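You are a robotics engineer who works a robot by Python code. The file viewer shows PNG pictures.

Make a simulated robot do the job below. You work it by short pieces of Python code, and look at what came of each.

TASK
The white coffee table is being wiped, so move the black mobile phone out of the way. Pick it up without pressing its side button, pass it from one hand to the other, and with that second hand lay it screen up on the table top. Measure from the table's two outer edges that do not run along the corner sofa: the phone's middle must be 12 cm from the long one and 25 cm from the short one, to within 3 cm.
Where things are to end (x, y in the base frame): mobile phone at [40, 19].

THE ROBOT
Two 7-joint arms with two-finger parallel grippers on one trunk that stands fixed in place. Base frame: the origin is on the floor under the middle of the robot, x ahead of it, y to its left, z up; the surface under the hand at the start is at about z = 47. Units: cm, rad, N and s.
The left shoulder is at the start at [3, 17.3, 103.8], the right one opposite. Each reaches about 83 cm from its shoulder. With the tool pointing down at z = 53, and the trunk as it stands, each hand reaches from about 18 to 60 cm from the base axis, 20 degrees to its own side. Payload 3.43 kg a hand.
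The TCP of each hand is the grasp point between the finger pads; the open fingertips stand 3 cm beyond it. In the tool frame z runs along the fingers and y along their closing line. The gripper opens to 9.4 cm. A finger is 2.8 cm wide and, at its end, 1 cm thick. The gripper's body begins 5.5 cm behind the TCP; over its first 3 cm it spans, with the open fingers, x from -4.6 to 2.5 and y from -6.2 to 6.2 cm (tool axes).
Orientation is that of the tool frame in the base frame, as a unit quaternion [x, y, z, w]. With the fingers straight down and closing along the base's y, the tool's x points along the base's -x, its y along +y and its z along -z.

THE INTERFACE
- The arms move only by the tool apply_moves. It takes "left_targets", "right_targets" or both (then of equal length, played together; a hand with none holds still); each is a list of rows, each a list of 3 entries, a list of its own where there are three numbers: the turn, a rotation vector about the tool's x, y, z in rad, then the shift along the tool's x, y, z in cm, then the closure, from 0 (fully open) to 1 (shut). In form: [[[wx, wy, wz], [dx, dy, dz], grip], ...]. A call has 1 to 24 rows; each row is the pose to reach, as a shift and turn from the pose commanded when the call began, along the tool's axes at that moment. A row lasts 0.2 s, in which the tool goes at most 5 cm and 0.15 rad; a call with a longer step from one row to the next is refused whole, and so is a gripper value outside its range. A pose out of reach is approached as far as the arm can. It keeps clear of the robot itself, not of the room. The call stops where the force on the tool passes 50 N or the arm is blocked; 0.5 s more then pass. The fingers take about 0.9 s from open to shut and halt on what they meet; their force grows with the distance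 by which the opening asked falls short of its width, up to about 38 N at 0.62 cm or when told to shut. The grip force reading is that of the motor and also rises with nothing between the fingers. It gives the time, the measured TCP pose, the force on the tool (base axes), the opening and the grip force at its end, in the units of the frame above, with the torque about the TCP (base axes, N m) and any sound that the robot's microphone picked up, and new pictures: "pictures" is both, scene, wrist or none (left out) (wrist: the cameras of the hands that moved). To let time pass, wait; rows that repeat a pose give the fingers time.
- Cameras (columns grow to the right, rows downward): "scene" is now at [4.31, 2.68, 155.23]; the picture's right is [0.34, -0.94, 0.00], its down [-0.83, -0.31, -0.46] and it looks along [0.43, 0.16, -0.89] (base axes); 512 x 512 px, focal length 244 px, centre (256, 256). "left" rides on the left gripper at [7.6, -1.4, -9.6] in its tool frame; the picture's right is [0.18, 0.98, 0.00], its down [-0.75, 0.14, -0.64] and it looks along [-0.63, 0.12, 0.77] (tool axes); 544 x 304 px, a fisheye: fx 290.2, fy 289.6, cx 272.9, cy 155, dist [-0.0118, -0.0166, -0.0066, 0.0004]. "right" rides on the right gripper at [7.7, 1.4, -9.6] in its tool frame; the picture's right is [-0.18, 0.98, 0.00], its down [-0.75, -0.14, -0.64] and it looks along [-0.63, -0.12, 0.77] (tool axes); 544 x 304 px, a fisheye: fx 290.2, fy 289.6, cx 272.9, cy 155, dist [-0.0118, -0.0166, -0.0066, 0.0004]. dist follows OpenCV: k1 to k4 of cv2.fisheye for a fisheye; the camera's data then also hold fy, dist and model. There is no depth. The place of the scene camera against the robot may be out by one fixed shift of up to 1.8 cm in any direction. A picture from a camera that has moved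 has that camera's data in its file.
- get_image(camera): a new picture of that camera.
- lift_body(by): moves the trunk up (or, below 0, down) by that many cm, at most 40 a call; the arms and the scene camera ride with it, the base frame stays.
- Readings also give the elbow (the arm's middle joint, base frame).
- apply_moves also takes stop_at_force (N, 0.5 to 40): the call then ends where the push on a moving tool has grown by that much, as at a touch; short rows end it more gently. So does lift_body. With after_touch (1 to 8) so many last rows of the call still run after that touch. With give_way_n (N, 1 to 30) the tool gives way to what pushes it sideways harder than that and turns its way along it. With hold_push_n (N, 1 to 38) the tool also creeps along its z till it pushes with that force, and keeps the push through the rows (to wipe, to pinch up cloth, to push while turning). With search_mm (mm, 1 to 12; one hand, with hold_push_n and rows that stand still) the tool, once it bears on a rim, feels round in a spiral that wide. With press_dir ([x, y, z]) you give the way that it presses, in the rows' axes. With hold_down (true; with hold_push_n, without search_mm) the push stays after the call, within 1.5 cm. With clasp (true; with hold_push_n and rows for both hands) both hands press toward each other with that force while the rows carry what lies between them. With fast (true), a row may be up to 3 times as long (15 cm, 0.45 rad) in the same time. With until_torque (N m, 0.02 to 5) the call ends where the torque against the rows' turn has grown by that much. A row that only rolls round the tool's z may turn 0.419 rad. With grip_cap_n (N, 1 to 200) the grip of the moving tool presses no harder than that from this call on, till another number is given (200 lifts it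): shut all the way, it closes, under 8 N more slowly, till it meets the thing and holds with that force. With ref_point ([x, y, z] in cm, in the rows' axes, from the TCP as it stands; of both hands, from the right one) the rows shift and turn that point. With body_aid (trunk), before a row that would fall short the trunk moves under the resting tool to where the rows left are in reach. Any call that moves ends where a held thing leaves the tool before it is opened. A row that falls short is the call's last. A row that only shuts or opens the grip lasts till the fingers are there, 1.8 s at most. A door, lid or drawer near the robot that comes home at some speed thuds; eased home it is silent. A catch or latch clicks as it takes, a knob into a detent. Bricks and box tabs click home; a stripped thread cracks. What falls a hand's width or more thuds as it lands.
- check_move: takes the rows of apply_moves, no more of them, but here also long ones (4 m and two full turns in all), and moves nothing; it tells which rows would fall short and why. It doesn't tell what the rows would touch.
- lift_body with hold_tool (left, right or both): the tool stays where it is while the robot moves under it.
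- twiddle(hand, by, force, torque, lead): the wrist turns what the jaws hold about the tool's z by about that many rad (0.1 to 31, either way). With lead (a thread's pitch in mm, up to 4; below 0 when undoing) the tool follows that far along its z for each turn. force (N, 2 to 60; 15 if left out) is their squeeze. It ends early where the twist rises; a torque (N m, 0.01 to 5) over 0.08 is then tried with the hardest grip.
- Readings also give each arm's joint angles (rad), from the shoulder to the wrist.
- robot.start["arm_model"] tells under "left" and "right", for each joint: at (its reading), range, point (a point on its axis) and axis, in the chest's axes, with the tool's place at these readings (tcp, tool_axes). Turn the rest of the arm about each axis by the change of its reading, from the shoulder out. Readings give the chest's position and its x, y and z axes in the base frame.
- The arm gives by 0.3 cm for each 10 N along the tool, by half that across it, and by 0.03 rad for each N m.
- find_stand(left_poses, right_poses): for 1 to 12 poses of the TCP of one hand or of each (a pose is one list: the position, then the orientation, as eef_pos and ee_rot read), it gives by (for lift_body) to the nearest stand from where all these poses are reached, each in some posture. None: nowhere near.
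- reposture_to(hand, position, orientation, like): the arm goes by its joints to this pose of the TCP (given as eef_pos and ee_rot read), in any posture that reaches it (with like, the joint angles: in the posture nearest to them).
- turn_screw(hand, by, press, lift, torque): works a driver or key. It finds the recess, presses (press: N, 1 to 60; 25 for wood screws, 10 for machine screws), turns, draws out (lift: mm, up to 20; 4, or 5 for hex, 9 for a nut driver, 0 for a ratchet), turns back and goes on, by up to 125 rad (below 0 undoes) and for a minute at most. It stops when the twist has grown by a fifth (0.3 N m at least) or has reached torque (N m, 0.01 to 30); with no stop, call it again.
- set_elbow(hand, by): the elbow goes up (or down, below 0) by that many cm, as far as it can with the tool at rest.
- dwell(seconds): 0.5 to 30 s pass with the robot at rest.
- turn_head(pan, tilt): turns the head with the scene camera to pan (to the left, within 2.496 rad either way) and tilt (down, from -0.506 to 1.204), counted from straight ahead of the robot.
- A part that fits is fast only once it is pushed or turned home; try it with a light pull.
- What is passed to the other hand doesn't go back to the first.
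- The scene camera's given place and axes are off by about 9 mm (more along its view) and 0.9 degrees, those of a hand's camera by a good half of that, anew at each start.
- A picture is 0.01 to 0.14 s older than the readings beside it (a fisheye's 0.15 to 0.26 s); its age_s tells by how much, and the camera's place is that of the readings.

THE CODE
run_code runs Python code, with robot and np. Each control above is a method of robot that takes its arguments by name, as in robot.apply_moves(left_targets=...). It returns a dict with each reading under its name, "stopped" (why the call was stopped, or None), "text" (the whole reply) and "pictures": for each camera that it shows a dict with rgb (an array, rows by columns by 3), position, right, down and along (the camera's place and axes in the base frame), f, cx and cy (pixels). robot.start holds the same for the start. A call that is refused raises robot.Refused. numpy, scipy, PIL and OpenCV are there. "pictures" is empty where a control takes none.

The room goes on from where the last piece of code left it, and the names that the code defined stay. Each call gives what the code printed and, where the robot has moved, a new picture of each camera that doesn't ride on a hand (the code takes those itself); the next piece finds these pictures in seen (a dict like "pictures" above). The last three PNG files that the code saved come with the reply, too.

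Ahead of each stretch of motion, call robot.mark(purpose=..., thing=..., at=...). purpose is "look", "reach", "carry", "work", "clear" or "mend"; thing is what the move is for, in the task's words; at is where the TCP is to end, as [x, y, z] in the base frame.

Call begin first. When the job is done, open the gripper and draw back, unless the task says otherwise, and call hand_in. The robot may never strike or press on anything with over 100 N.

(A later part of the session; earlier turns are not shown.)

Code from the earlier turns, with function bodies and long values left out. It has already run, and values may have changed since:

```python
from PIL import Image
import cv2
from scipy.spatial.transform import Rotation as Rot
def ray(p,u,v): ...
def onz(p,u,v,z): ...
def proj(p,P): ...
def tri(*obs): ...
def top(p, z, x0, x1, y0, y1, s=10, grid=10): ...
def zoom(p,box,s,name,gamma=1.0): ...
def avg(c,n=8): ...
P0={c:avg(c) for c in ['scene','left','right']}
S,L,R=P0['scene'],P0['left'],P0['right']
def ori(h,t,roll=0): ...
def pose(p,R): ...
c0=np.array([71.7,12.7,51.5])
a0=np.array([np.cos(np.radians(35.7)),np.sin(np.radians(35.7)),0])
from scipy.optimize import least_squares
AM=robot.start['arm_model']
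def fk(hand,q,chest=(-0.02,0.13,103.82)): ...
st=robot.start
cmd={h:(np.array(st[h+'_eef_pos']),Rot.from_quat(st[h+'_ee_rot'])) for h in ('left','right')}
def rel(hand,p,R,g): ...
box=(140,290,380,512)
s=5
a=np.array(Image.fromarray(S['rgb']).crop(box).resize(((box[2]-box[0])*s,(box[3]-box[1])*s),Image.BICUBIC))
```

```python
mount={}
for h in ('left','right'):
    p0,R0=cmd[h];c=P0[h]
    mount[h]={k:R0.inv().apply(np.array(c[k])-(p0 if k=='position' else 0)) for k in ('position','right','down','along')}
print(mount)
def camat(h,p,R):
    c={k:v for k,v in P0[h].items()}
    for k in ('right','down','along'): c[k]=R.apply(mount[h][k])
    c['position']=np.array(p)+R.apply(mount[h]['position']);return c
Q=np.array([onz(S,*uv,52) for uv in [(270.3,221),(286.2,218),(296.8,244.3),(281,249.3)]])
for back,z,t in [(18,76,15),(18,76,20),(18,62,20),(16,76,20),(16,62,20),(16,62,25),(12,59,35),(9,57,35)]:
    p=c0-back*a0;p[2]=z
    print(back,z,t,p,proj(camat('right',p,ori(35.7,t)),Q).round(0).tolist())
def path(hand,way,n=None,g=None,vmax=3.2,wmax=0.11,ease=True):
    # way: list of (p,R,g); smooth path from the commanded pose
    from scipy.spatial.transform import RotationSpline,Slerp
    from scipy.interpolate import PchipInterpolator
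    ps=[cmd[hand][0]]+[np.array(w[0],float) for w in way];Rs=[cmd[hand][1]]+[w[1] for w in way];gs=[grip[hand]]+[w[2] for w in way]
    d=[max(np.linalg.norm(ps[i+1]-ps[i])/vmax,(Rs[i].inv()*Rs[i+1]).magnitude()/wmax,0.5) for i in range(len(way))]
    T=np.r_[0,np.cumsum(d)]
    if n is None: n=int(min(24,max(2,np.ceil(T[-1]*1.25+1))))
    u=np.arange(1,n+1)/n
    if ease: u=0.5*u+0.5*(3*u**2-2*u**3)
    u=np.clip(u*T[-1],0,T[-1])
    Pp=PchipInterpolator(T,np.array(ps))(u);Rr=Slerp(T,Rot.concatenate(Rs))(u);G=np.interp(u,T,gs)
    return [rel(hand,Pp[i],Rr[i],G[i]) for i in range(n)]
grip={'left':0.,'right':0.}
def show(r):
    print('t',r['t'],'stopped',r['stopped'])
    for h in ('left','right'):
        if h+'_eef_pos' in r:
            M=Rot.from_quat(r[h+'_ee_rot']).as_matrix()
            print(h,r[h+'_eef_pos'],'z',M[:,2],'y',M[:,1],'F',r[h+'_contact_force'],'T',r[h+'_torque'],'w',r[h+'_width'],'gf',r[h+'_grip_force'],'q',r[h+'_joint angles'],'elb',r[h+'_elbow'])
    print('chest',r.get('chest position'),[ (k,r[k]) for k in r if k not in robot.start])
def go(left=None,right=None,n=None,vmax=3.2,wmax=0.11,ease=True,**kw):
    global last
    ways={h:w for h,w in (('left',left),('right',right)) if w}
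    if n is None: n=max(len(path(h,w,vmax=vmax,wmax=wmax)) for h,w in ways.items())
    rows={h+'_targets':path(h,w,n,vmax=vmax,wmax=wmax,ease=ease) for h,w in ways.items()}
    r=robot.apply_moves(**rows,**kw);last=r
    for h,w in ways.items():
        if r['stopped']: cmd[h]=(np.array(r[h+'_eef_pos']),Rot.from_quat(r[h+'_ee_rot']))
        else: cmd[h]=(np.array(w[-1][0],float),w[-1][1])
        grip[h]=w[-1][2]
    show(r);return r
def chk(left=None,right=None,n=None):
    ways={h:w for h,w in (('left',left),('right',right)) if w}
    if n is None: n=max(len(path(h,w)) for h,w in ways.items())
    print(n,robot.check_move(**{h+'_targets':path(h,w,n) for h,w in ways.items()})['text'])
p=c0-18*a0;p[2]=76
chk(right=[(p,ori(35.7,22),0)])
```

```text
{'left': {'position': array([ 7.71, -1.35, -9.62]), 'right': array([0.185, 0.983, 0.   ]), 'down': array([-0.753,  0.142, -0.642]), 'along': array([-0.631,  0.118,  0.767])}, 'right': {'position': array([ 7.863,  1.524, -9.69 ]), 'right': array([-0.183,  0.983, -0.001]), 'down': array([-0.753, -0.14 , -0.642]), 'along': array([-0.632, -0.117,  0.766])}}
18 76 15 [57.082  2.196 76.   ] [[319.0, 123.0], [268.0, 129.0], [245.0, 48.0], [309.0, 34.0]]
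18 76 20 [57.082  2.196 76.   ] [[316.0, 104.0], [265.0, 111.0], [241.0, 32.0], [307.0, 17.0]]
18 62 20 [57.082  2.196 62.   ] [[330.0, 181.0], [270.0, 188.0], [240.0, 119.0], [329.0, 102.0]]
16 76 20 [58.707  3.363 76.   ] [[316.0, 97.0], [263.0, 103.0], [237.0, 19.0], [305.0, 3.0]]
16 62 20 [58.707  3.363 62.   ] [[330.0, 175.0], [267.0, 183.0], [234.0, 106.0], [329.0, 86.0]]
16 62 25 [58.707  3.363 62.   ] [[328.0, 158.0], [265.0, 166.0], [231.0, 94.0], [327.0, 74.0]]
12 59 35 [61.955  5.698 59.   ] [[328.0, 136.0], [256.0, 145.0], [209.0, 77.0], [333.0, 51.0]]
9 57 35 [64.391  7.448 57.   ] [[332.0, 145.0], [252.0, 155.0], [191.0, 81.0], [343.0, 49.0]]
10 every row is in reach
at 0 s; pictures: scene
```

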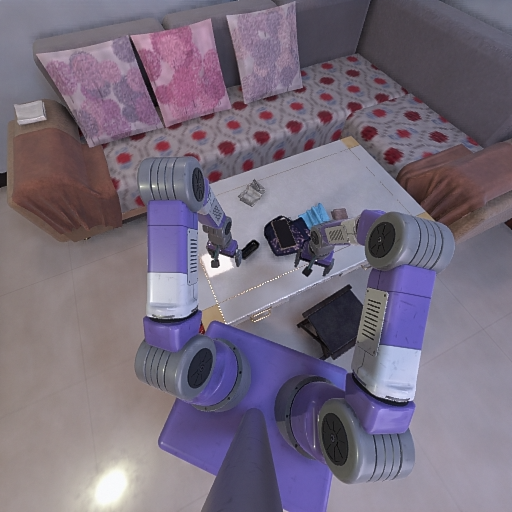

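```python
p=c0-16*a0;p[2]=75.5
robot.mark(purpose='reach',thing='black mobile phone',at=[66.5,9.0,53.5])
r=go(right=[(p,ori(35.7,15),0)])
P1={c:avg(c) for c in ['scene','right']}
zoom(P1['right'],(0,0,544,304),2,'a.png',0.8)
zoom(P1['right'],(210,0,350,150),8,'b.png',0.6)
```

```text
t 2.3 stopped None
left [40.01, 27.41, 72.63] z [ 0.  0. -1.] y [0. 1. 0.] F [0.7, -0.2, -0.5] T [0.02, -0.01, 0.04] w 9.39 gf 0.1 q [0.058, 0.833, -0.347, 1.986, -0.312, 0.264, 0.014] elb [29.2, 26.44, 120.87]
right [58.66, 3.19, 75.41] z [ 0.21   0.149 -0.966] y [-0.583  0.812 -0.002] F [-0.1, -0.4, 0.6] T [-0.01, -0.02, 0.02] w 9.4 gf 0.1 q [-0.182, 1.25, 0.131, 1.218, -0.658, 0.607, 0.087] elb [34.06, -13.92, 112.38]
chest [-0.03, 0.13, 103.82] [("right joints allow a turn about the tool's z of", [3.84, -3.316])]
at 2 s; pictures: scene, a.png, b.png
```

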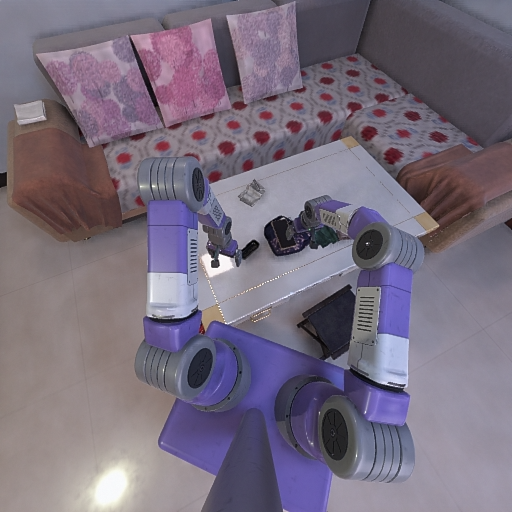

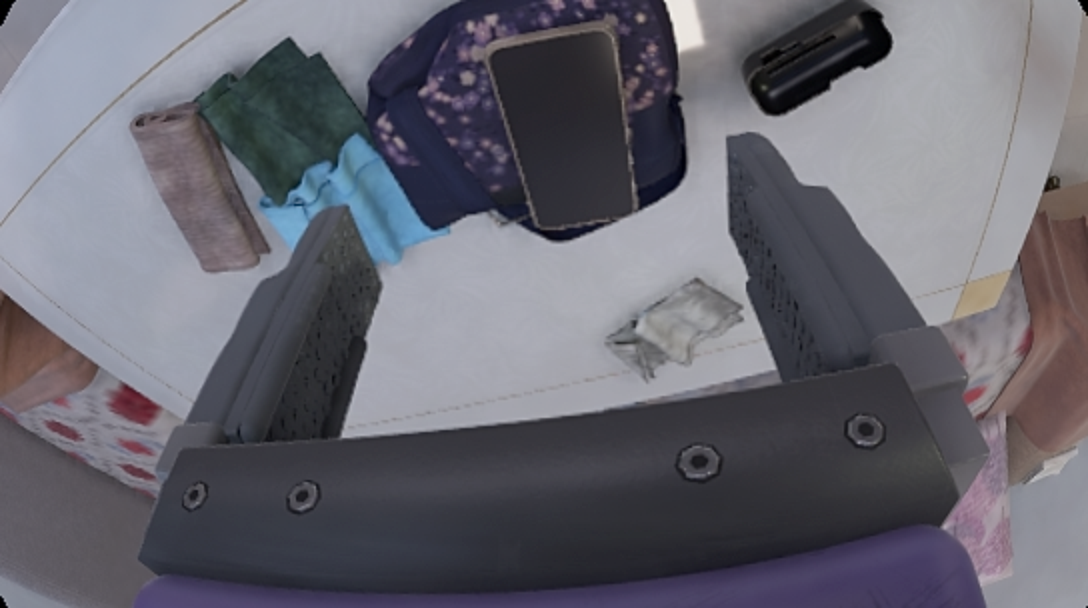

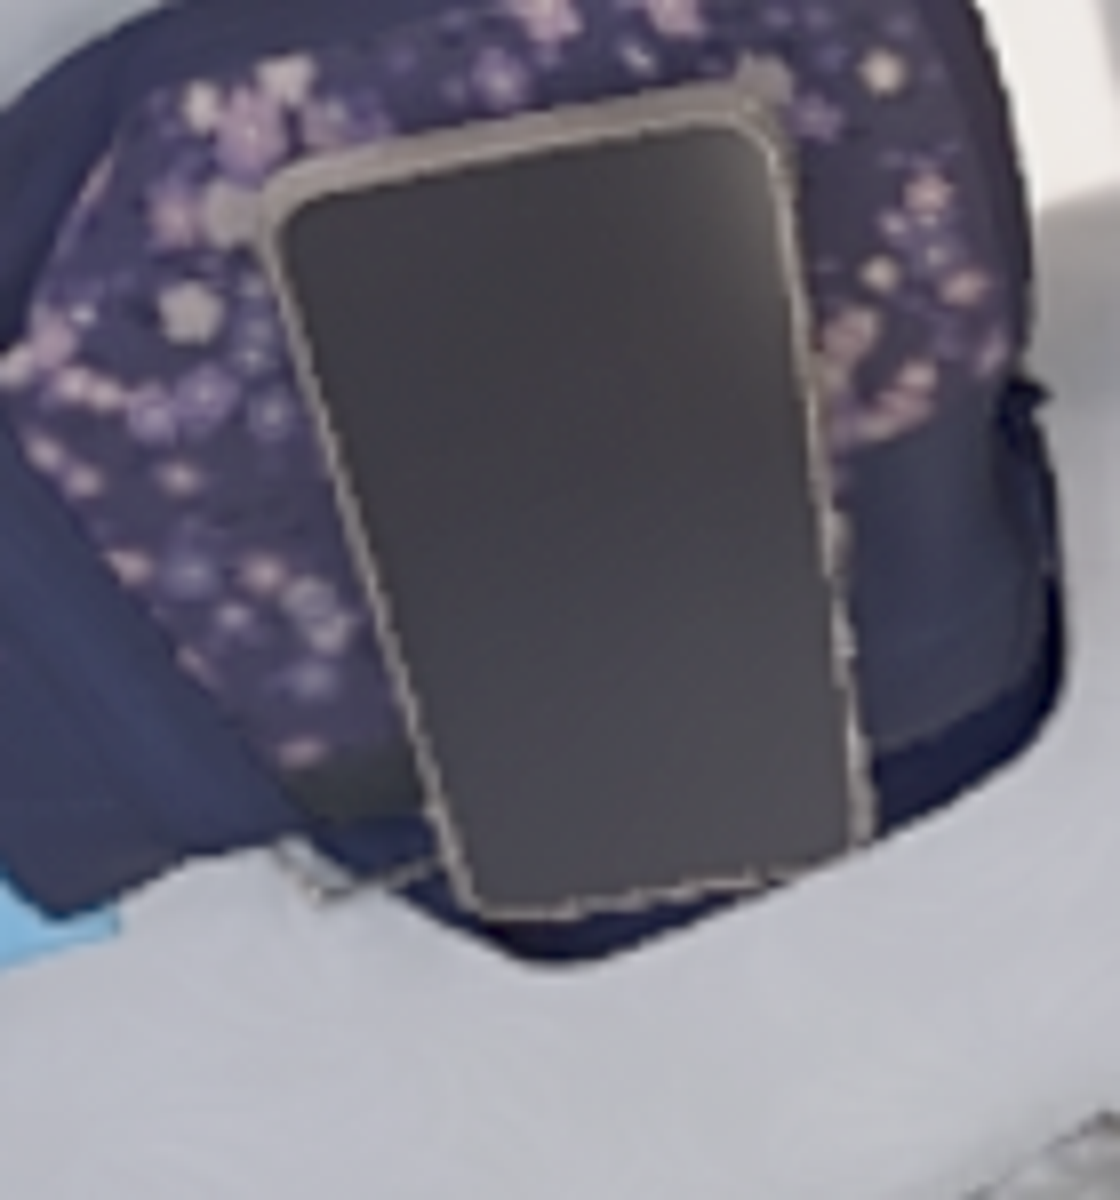

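```python
R1=P1['right']
def zz(box,s): return lambda u,v:(box[0]+u/s-.5,box[1]+v/s-.5)
z0=zz((320,90),9);z1=zz((210,0),8);zl=zz((150,85),6)
for a,b in [((262,593),(190,313)),((247,375),(285,78)),((185,425),(203,107)),((320,718),(178,477)),((523,872),(300,750)),((308,798),(128,567)),((428,753),(263,572)),((315,508),(287,218))]:
    print(tri((R,*z0(*a)),(R1,*z1(*b))))
print('A',tri((L,*zl(255,818)),(R1,*z1(848,850))))
Image.fromarray(top(R1,51.5,56,88,-4,28,30,2)).save('a.png')
```

```text
(array([69.456,  4.264, 49.698]), [0.19, 0.19])
(array([65.124,  4.201, 48.944]), [0.24, 0.24])
(array([66.236,  3.173, 48.654]), [0.18, 0.18])
(array([72.572,  5.263, 49.923]), [0.23, 0.23])
(array([78.018,  9.701, 49.703]), [0.22, 0.22])
(array([75.052,  5.151, 49.562]), [0.2, 0.2])
(array([74.256,  7.501, 49.602]), [0.25, 0.25])
(array([66.322,  4.835, 51.286]), [0.27, 0.27])
A (array([74.538, 19.375, 52.025]), [0.2, 0.2])
at 2 s; pictures: a.png
```

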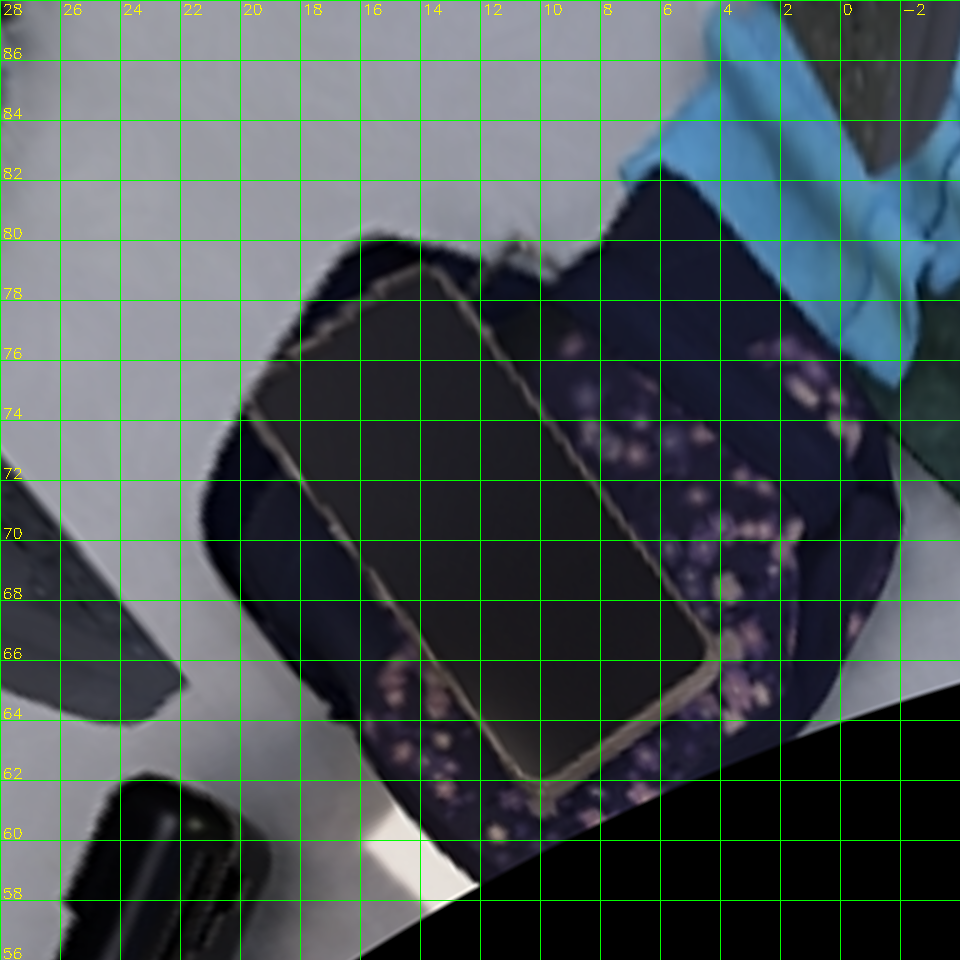

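```python
r=robot.lift_body(by=-14);show(r)
for h in ('left','right'): cmd[h]=(cmd[h][0]+[0,0,r['chest position'][2]-103.82],cmd[h][1])
print(cmd['right'][0],cmd['left'][0])
P2={c:avg(c) for c in ['scene','right','left']}
R2=P2['right']
zoom(P2['left'],(0,0,544,304),2,'c.png',0.8)
zoom(R2,(0,0,544,304),2,'a.png',0.8)
zoom(R2,(200,70,370,210),7,'b.png',0.6)
```

```text
t 4.6 stopped None
left [40.15, 27.39, 58.5] z [ 0.  0. -1.] y [0. 1. 0.] F [0.5, -0.1, -0.2] T [0.04, 0.0, -0.02] w 9.39 gf 0.1 q [0.056, 0.833, -0.349, 1.986, -0.307, 0.265, 0.01] elb [28.94, 26.45, 106.87]
right [58.66, 3.25, 61.71] z [ 0.212  0.151 -0.966] y [-0.583  0.812 -0.   ] F [-0.3, 0.0, 0.1] T [-0.04, 0.0, 0.0] w 9.4 gf 0.0 q [-0.175, 1.25, 0.147, 1.218, -0.677, 0.613, 0.099] elb [33.91, -14.11, 98.37]
chest [-0.05, -0.0, 89.89] []
[58.707  3.363 61.57 ] [40.01 27.41 58.69]
at 5 s; pictures: scene, c.png, a.png, b.png
```

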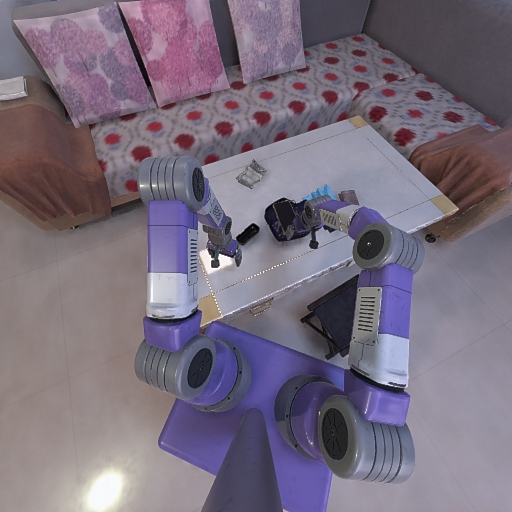

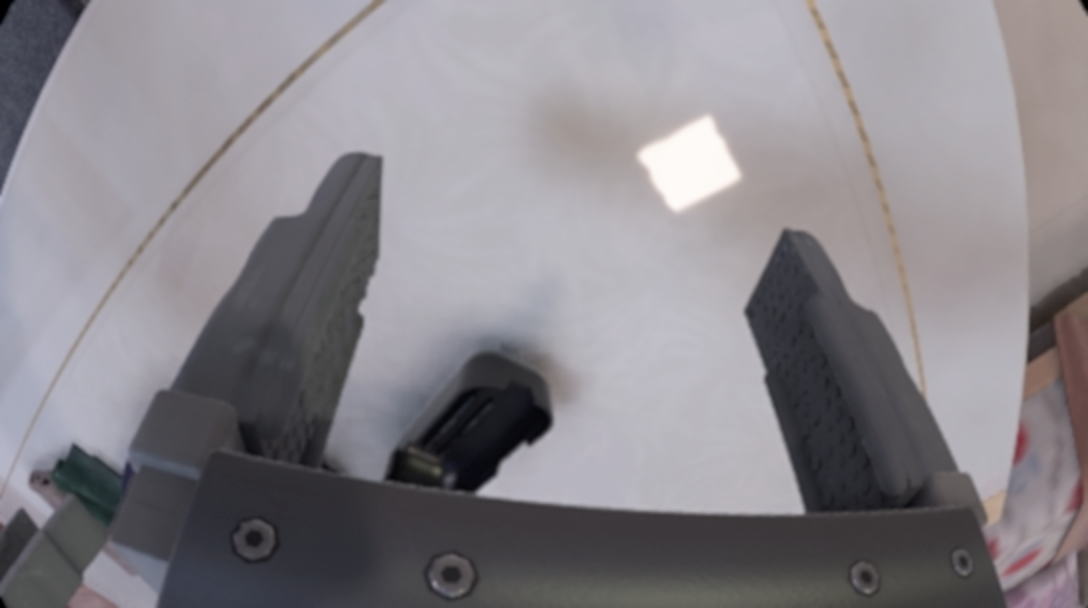

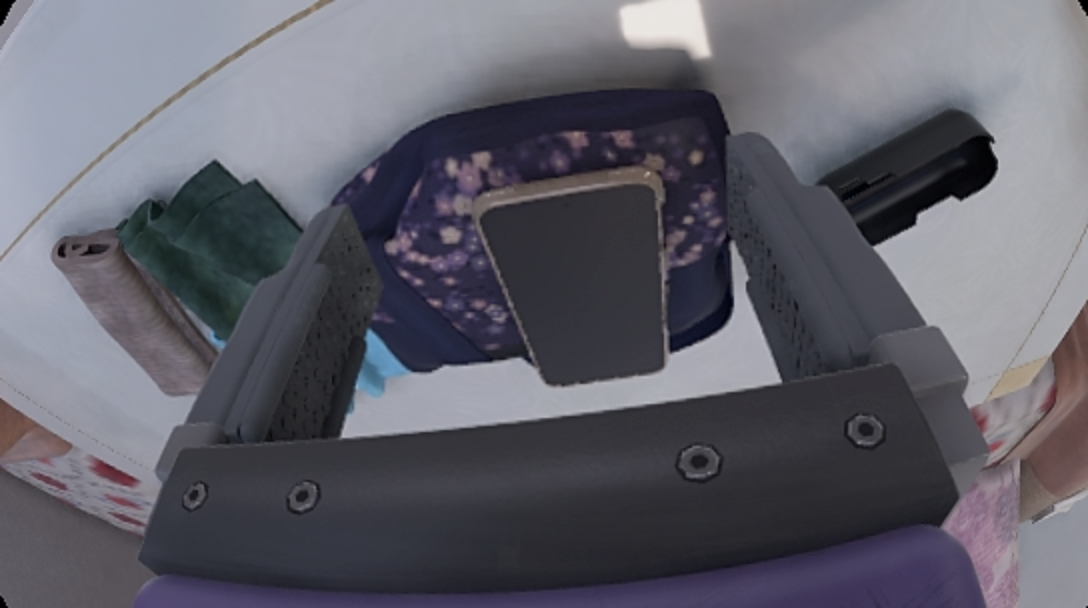

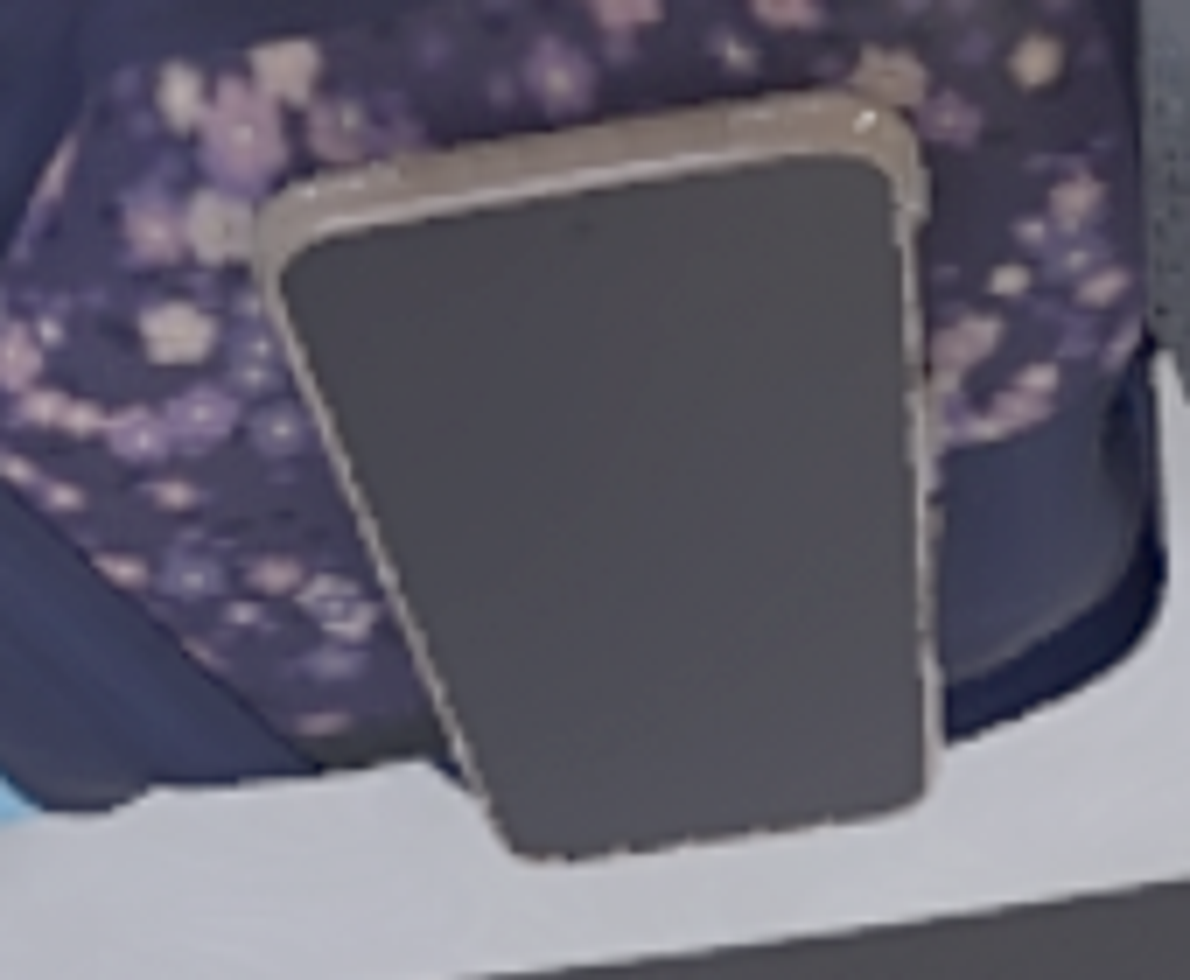

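```python
z2=zz((200,70),7)
feat=[((190,313),(178,334)),((285,78),(286,68)),((203,107),(180,97)),((178,477),(175,493)),((300,750),(323,722)),((263,572),(275,573)),((883,73),(1036,60)),((880,272),(1008,280)),((962,287),(1102,288)),((917,375),(1038,378)),((636,57),(733,50)),((497,75),(557,75)),((272,413),(281,430)),((930,192),(1076,198)),((818,117),(948,118)),((850,330),(968,338)),((252,357),(256,375))]
for a,b in feat: print(tri((R1,*z1(*a)),(R2,*z2(*b))))
from scipy.ndimage import map_coordinates
# screen edges, hand-picked
E1={'top':[(330,197),(450,165),(600,137),(690,124)],'R':[(778,200),(803,400),(826,600),(850,820)],'Lf':[(288,265),(350,480),(417,700),(472,880)],'bot':[(530,912),(650,893),(760,877)]}
E2={'top':[(340,238),(480,207),(660,173),(790,154)],'R':[(896,220),(909,420),(919,600),(925,770)],'Lf':[(287,305),(365,490),(435,660),(505,825)],'bot':[(570,857),(700,842),(860,818)]}
def plane(x):
    Rp=Rot.from_euler('ZYX',x[3:6],degrees=True).as_matrix();return x[:3],Rp
def onpl(c,uv,x):
    C,Rp=plane(x);o,d=ray(c,*uv);n=Rp[:,2];return Rp.T@(o+d*((C-o)@n)/(d@n)-C)
def res(x,views):
    out=[]
    for c,zf,E in views:
        for k,pts in E.items():
            for uv in pts:
                q=onpl(c,zf(*uv),x)
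                out.append({'top':q[0]+x[6]/2,'bot':(q[0]-x[6]/2)*.5,'R':q[1]-x[7]/2,'Lf':q[1]+x[7]/2}[k])
    return np.array(out)
views=[(R1,z1,E1),(R2,z2,E2)]
f=least_squares(res,[70.5,12,51.5,36,0,0,15.5,7.2],args=(views,));X=f.x;print(X,np.abs(f.fun).max())
def rect(c,x,dz=0,s=50,gam=0.6):
    C,Rp=plane(x);ss=np.arange(-9.5,9.5,1/s);ws=np.arange(-5.5,5.5,1/s)
    A,B=np.meshgrid(ss,ws,indexing='ij');P=C+np.stack([A.ravel(),B.ravel(),np.full(A.size,dz)],-1)@Rp.T
    uv=proj(c,P).reshape(A.shape+(2,)).astype(np.float32)
    o=cv2.remap((255*(c['rgb']/255.)**gam).astype(np.uint8),uv[...,0],uv[...,1],cv2.INTER_CUBIC)
    for k in range(-9,10):
        r=int((k+9.5)*s);cv2.line(o,(o.shape[1]//2-60,r),(o.shape[1]//2+60,r),(0,255,0),1);cv2.putText(o,str(k),(o.shape[1]//2,r-2),0,0.5,(255,255,0),1)
    return o
Image.fromarray(np.hstack([rect(R1,X,-.4),rect(R2,X,-.4),rect(L,X,-.4)])).save('a.png')
```

```text
(array([68.909,  3.881, 50.643]), [0.04, 0.04])
(array([64.751,  3.805, 49.808]), [0.02, 0.02])
(array([65.763,  2.812, 49.683]), [0.06, 0.06])
(array([71.968,  4.829, 50.81 ]), [0.03, 0.03])
(array([77.12 ,  9.102, 50.735]), [0.03, 0.03])
(array([73.493,  6.937, 50.64 ]), [0.04, 0.04])
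(array([60.675, 12.024, 50.092]), [0.02, 0.02])
(array([63.729, 13.668, 50.562]), [0.0, 0.0])
(array([63.407, 15.108, 50.417]), [0.01, 0.01])
(array([65.212, 15.3  , 50.546]), [0.0, 0.0])
(array([62.092,  8.447, 50.222]), [0.01, 0.01])
(array([63.207,  6.648, 50.348]), [0.0, 0.0])
(array([70.276,  5.843, 50.633]), [0.03, 0.03])
(array([62.048, 13.582, 50.582]), [0.01, 0.01])
(array([61.756, 11.375, 50.395]), [0.02, 0.02])
(array([64.916, 13.809, 50.582]), [0.01, 0.01])
(array([69.399,  5.147, 50.554]), [0.03, 0.03])
[70.49  12.016 51.519 36.246  0.243 -0.993 16.468  7.485] 0.09647809977982114
at 5 s; pictures: a.png
```

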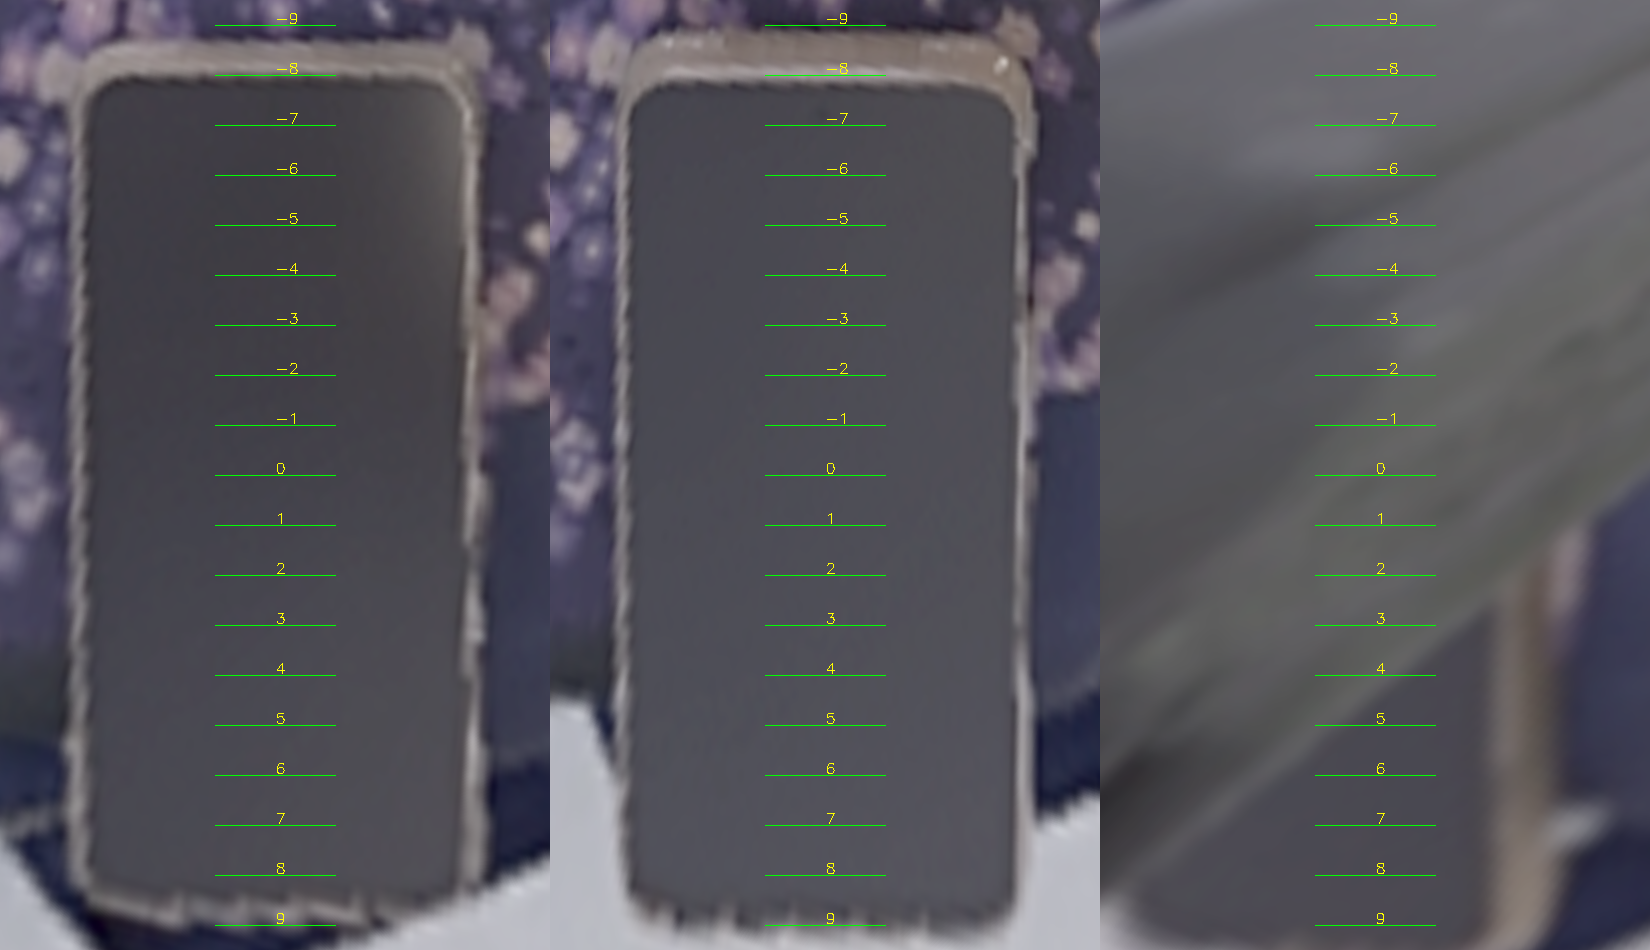

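```python
def toolcam(h,c):
    d=dict(c);d.update(mount[h]);return d
def padview(h,c,y,s=70):
    tc=toolcam(h,c);zs=np.arange(-5,5,1/s);xs=np.arange(-3.5,3.5,1/s)
    Z,Xx=np.meshgrid(zs,xs,indexing='ij');uv=proj(tc,np.stack([Xx.ravel(),np.full(Z.size,y),Z.ravel()],-1)).reshape(Z.shape+(2,)).astype(np.float32)
    o=cv2.remap((255*(c['rgb']/255.)**.6).astype(np.uint8),uv[...,0],uv[...,1],cv2.INTER_CUBIC)
    for k in range(-4,5):
        r=int((k+5)*s);cv2.line(o,(0,r),(o.shape[1],r),(0,255,0),1);cv2.putText(o,str(k),(2,r-2),0,0.5,(255,255,0),1)
    for k in range(-3,4):
        r=int((k+3.5)*s);cv2.line(o,(r,0),(r,o.shape[0]),(0,255,0),1);cv2.putText(o,str(k),(r+2,14),0,0.5,(255,255,0),1)
    return o
for h in ('left','right'):
    p0=np.array(r[h+'_eef_pos']);R0=Rot.from_quat(r[h+'_ee_rot']);c=P2[h]
    print({k:R0.inv().apply(np.array(c[k])-(p0 if k=='position' else 0)) for k in ('position','right','down','along')})
Image.fromarray(np.hstack([padview('right',R1,-4.7),padview('right',R1,4.7)])).save('a.png')
Image.fromarray(np.hstack([padview('left',P2['left'],-4.7),padview('left',P2['left'],4.7)])).save('b.png')
zoom(R2,(310,80,350,170),14,'c.png',0.7)
```

```text
{'position': array([ 7.9 , -1.35, -9.83]), 'right': array([0.183, 0.983, 0.001]), 'down': array([-0.754,  0.141, -0.641]), 'along': array([-0.63 ,  0.117,  0.767])}
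{'position': array([ 7.709,  1.533, -9.648]), 'right': array([-0.185,  0.983,  0.   ]), 'down': array([-0.754, -0.142, -0.641]), 'along': array([-0.63 , -0.119,  0.768])}
at 5 s; pictures: a.png, b.png, c.png
```

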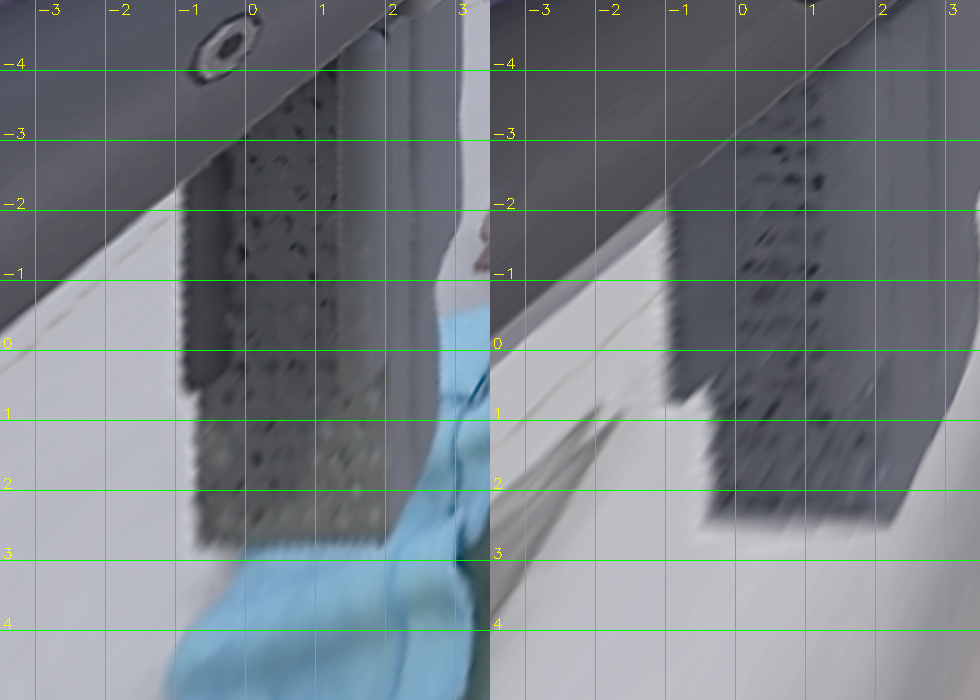

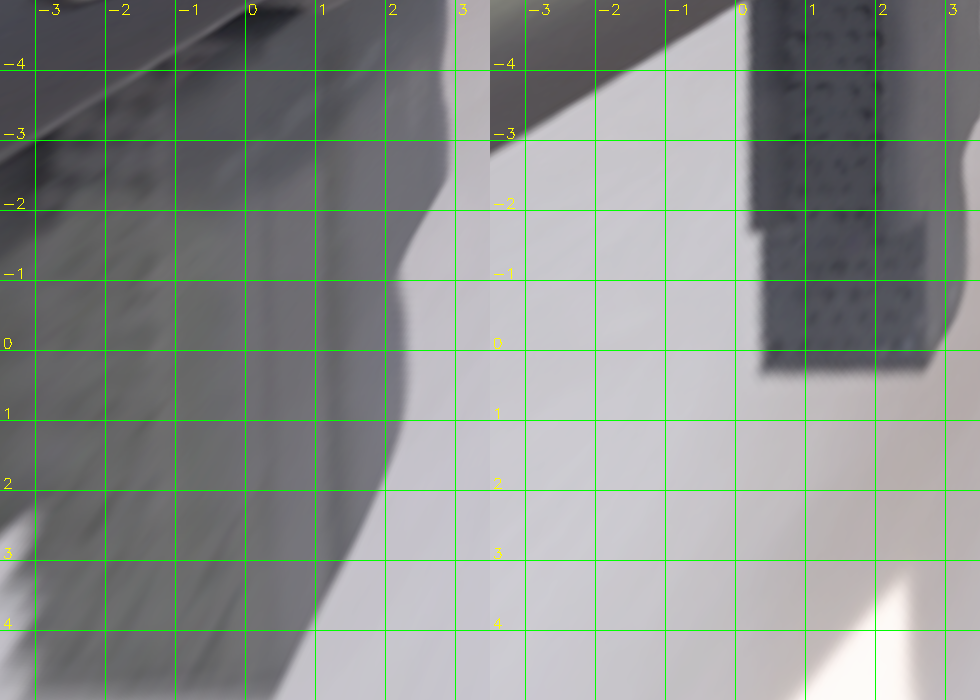

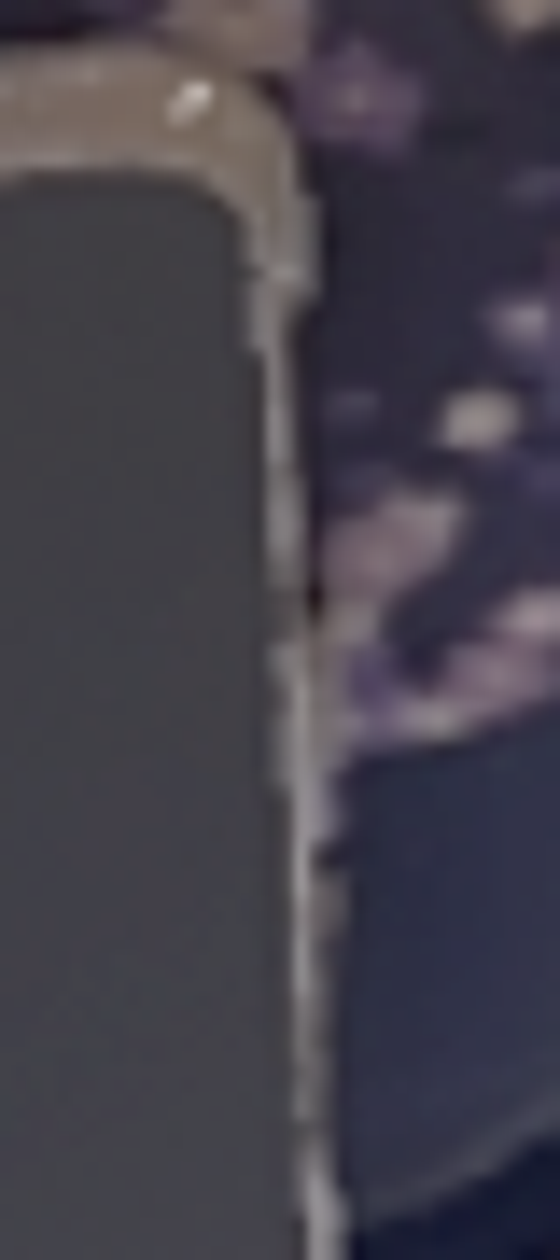

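```python
def zg(p,box,s,gamma=.6):
    a=(255*(p['rgb']/255.)**gamma).astype(np.uint8)
    return np.array(Image.fromarray(a).crop(box).resize(((box[2]-box[0])*s,(box[3]-box[1])*s),Image.BICUBIC))
Image.fromarray(np.hstack([zg(R,(130,90,210,230),8),zg(R1,(350,55,430,195),8)])).save('a.png')
Image.fromarray(np.hstack([zg(P2['left'],(130,65,210,235),7),zg(P2['left'],(360,100,440,270),7)])).save('b.png')
Image.fromarray(np.vstack([zg(R,(60,170,510,290),3),zg(L,(60,184,510,304),3)])).save('c.png')
```

```text
at 5 s; pictures: a.png, b.png, c.png
```

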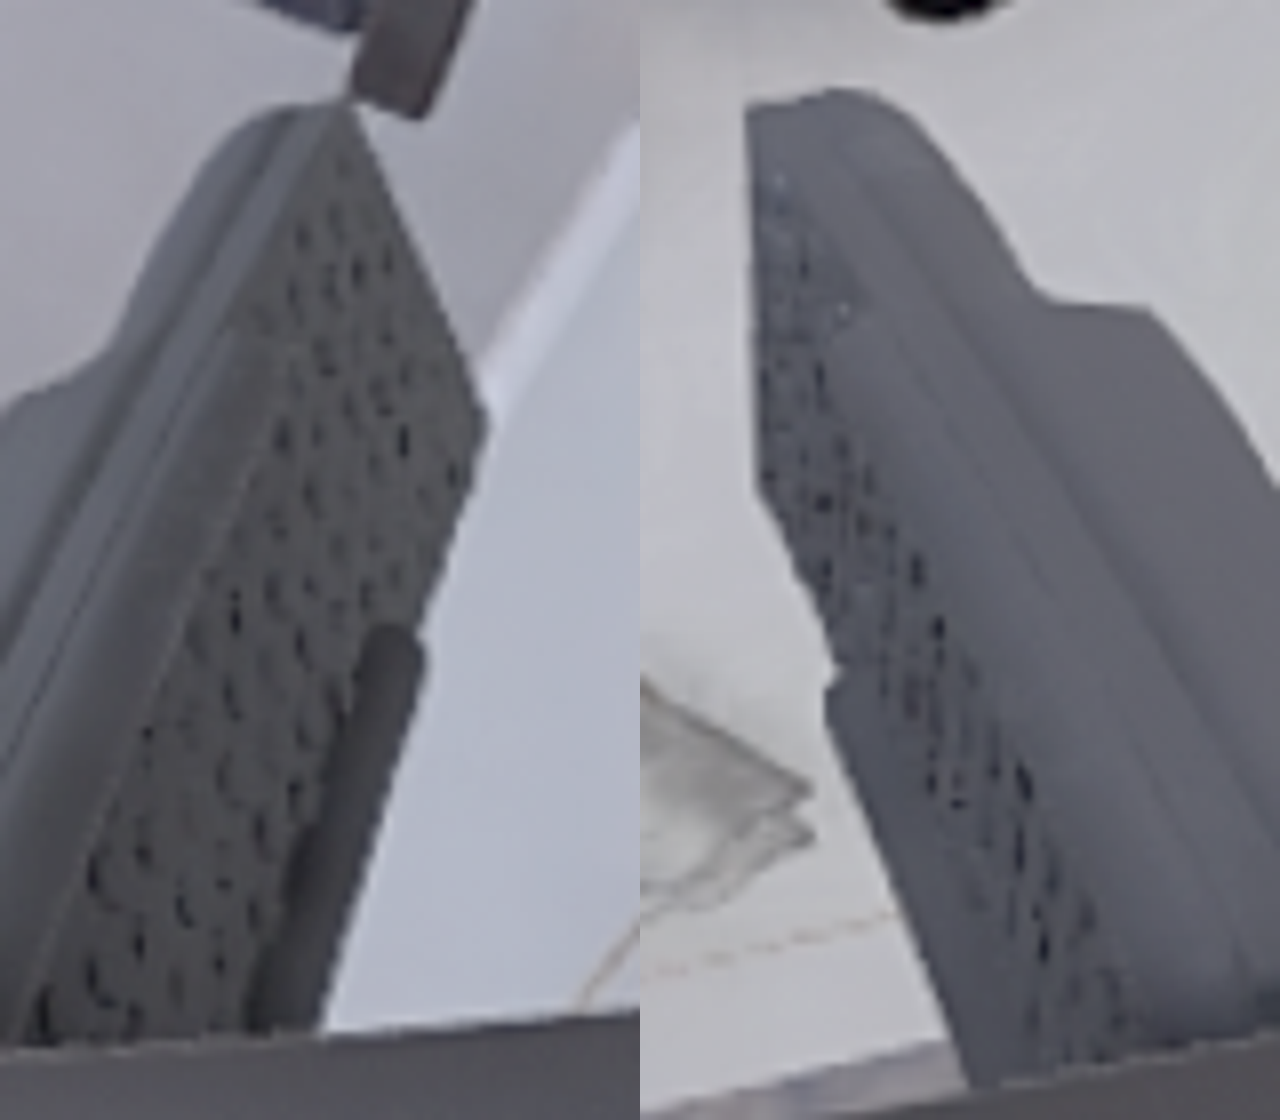

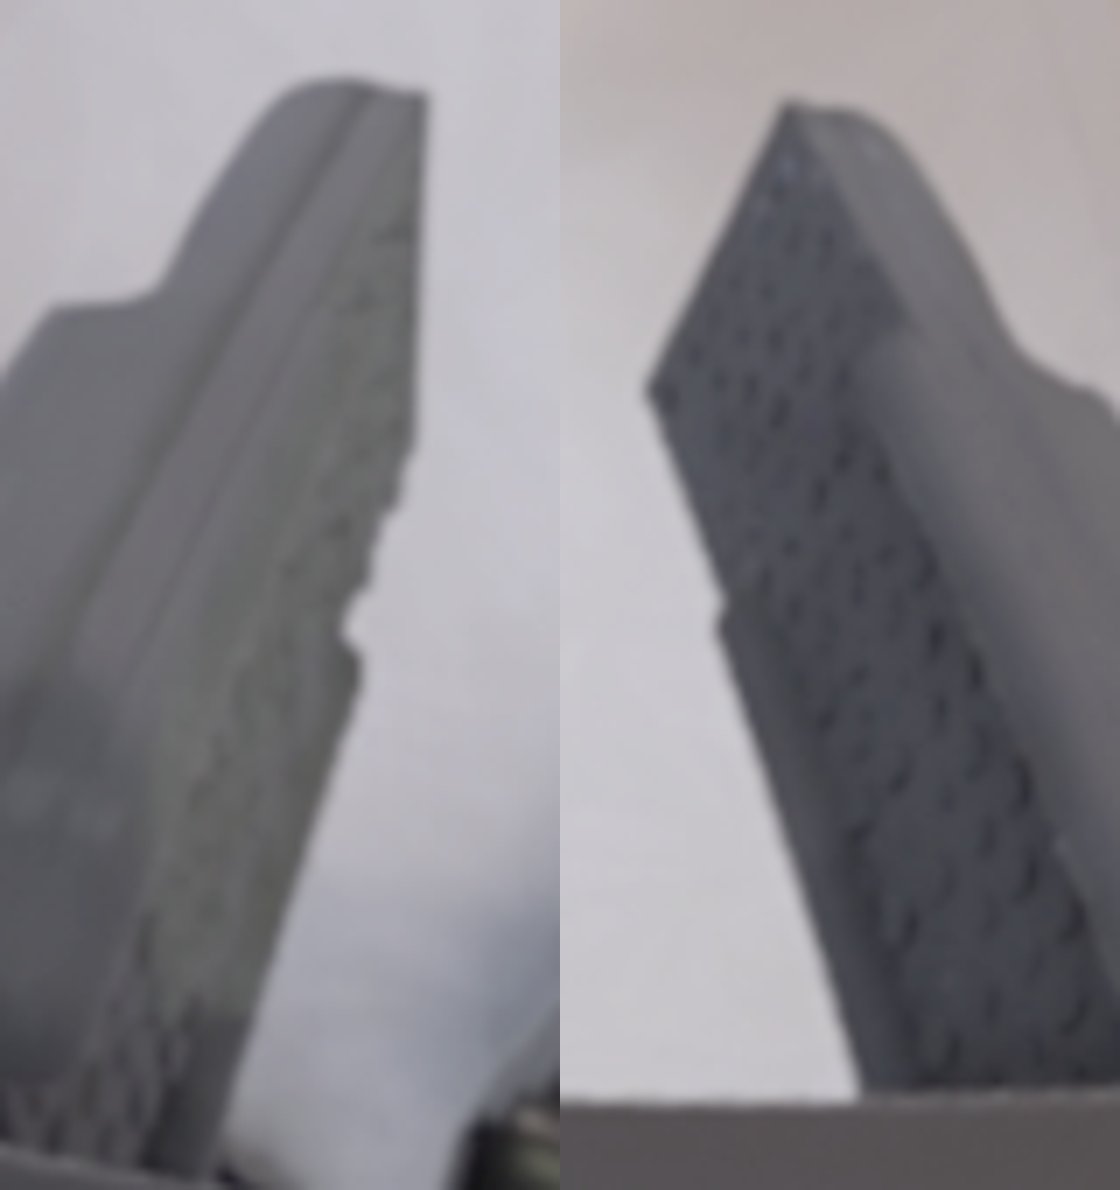

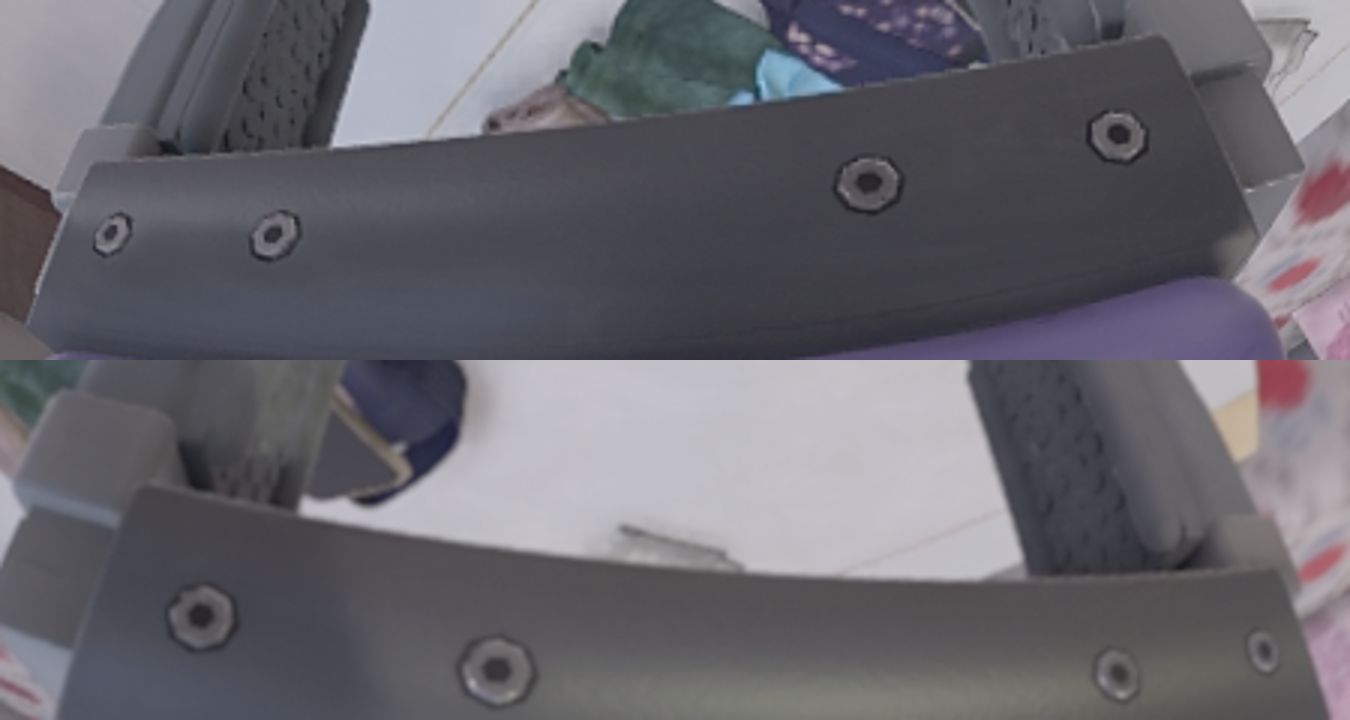

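```python
a_=zz((130,90),8);b_=lambda u,v:zz((350,55),8)(u-640,v);c_=zz((130,65),7);d_=lambda u,v:zz((360,100),7)(u-560,v)
e_=zz((60,170),3);f_=lambda u,v:zz((60,184),3)(u,v-360)
obs={'right':dict(tip={(1,-1):a_(350,100),(-1,-1):a_(490,420),(1,1):b_(745,104),(-1,1):b_(757,490)},
                  so={-1:e_(112,235),1:e_(1117,136)},si={-1:e_(274,235),1:e_(869,184)},
                  rail={-1:[a_(426,670),a_(320,1030)],1:[b_(826,715),b_(970,1088)]},edge=[e_(330,148),e_(460,137),e_(740,105),e_(1100,45)]),
     'left':dict(tip={(1,-1):c_(429,92),(-1,-1):c_(414,450),(1,1):d_(787,98),(-1,1):d_(644,392)},
                  so={-1:f_(202,617),1:f_(1263,651)},si={-1:f_(497,671),1:f_(1116,674)},
                  rail={-1:[c_(362,685),c_(222,1140)],1:[d_(717,630),d_(862,1098)]},edge=[f_(310,515),f_(600,559),f_(900,579),f_(1150,575)])}
nom={'right':np.array([7.7,1.43,-9.6]),'left':np.array([7.63,-1.4,-9.6])}
def cm(h,v):
    c=dict(P0[h]);Rr=Rot.from_rotvec(v[3:6])
    for k in ('right','down','along'): c[k]=Rr.apply(mount[h][k])
    c['position']=nom[h]+v[:3];return c
def rs(v):
    out=[];hw,zt,xo,yo,zo,yi,zi,xr,yr,xe,ze,yt=v[12:]
    for h,vv in (('right',v[:6]),('left',v[6:12])):
        c=cm(h,vv);o=obs[h]
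        for (sx,sy),uv in o['tip'].items(): out+=list((proj(c,[sx*hw,sy*yt,zt])[0]-uv)/.5)
        for sy,uv in o['so'].items(): out+=list((proj(c,[xo,sy*yo,zo])[0]-uv)/.5)
        for sy,uv in o['si'].items(): out+=list((proj(c,[xo,sy*yi,zi])[0]-uv)/.5)
        def ld(P,D,uv):
            oo,d=ray(c,*uv);n=np.cross(np.array(P)-oo,D);return 290*(n@d)/np.linalg.norm(n)/.5
        for sy,l in o['rail'].items(): out+=[ld([xr,sy*yr,0],[0,0,1],uv) for uv in l]
        out+=[ld([xe,0,ze],[0,1,0],uv) for uv in o['edge']]
        out+=list(vv[:3]/.4)+list(vv[3:]/.007)
    out+=[(hw-1.38)/.08,(zt-3)/.05,(yr-4.7)/.1,(yt-4.7)/.05,(xe-2.5)/.3,(ze+5.5)/.3]
    return np.array(out)
f=least_squares(rs,[0]*12+[1.38,3,2.5,4.5,-6,2.5,-6.3,-1.4,4.7,2.5,-5.5,4.7]);V=f.x
print(V[:3],np.degrees(V[3:6]),V[6:9],np.degrees(V[9:12]),V[12:]);print(f.fun.round(1))
```

```text
[-0.465  0.137  0.003] [ 0.048 -0.08   0.458] [-0.447 -0.8    1.147] [-0.021 -0.262 -0.008] [ 1.381  2.983  2.474  3.911 -6.453  2.144 -6.452 -1.201  4.526  2.362
 -5.531  4.799]
[-0.7 -1.5  0.3  1.5  0.2  0.7 -0.  -0.6 -0.2 -0.6  0.1  0.3  0.6  0.4
 -0.3 -0.1 -0.3  0.5  0.5 -0.4 -0.1 -0.1  0.3 -0.  -1.2  0.3  0.   0.1
 -0.2  1.1  0.   0.8  1.2 -1.1 -0.2 -0.  -0.2  0.4  0.1  0.2  0.  -0.1
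 -0.3 -0.3  0.4  0.1 -0.5  0.9  0.6 -0.1 -1.   0.4  0.6 -0.  -1.1 -2.
  2.9 -0.1 -0.7 -0.   0.  -0.3 -1.7  2.  -0.5 -0.1]
at 5 s; pictures: none, as the robot has not moved
```

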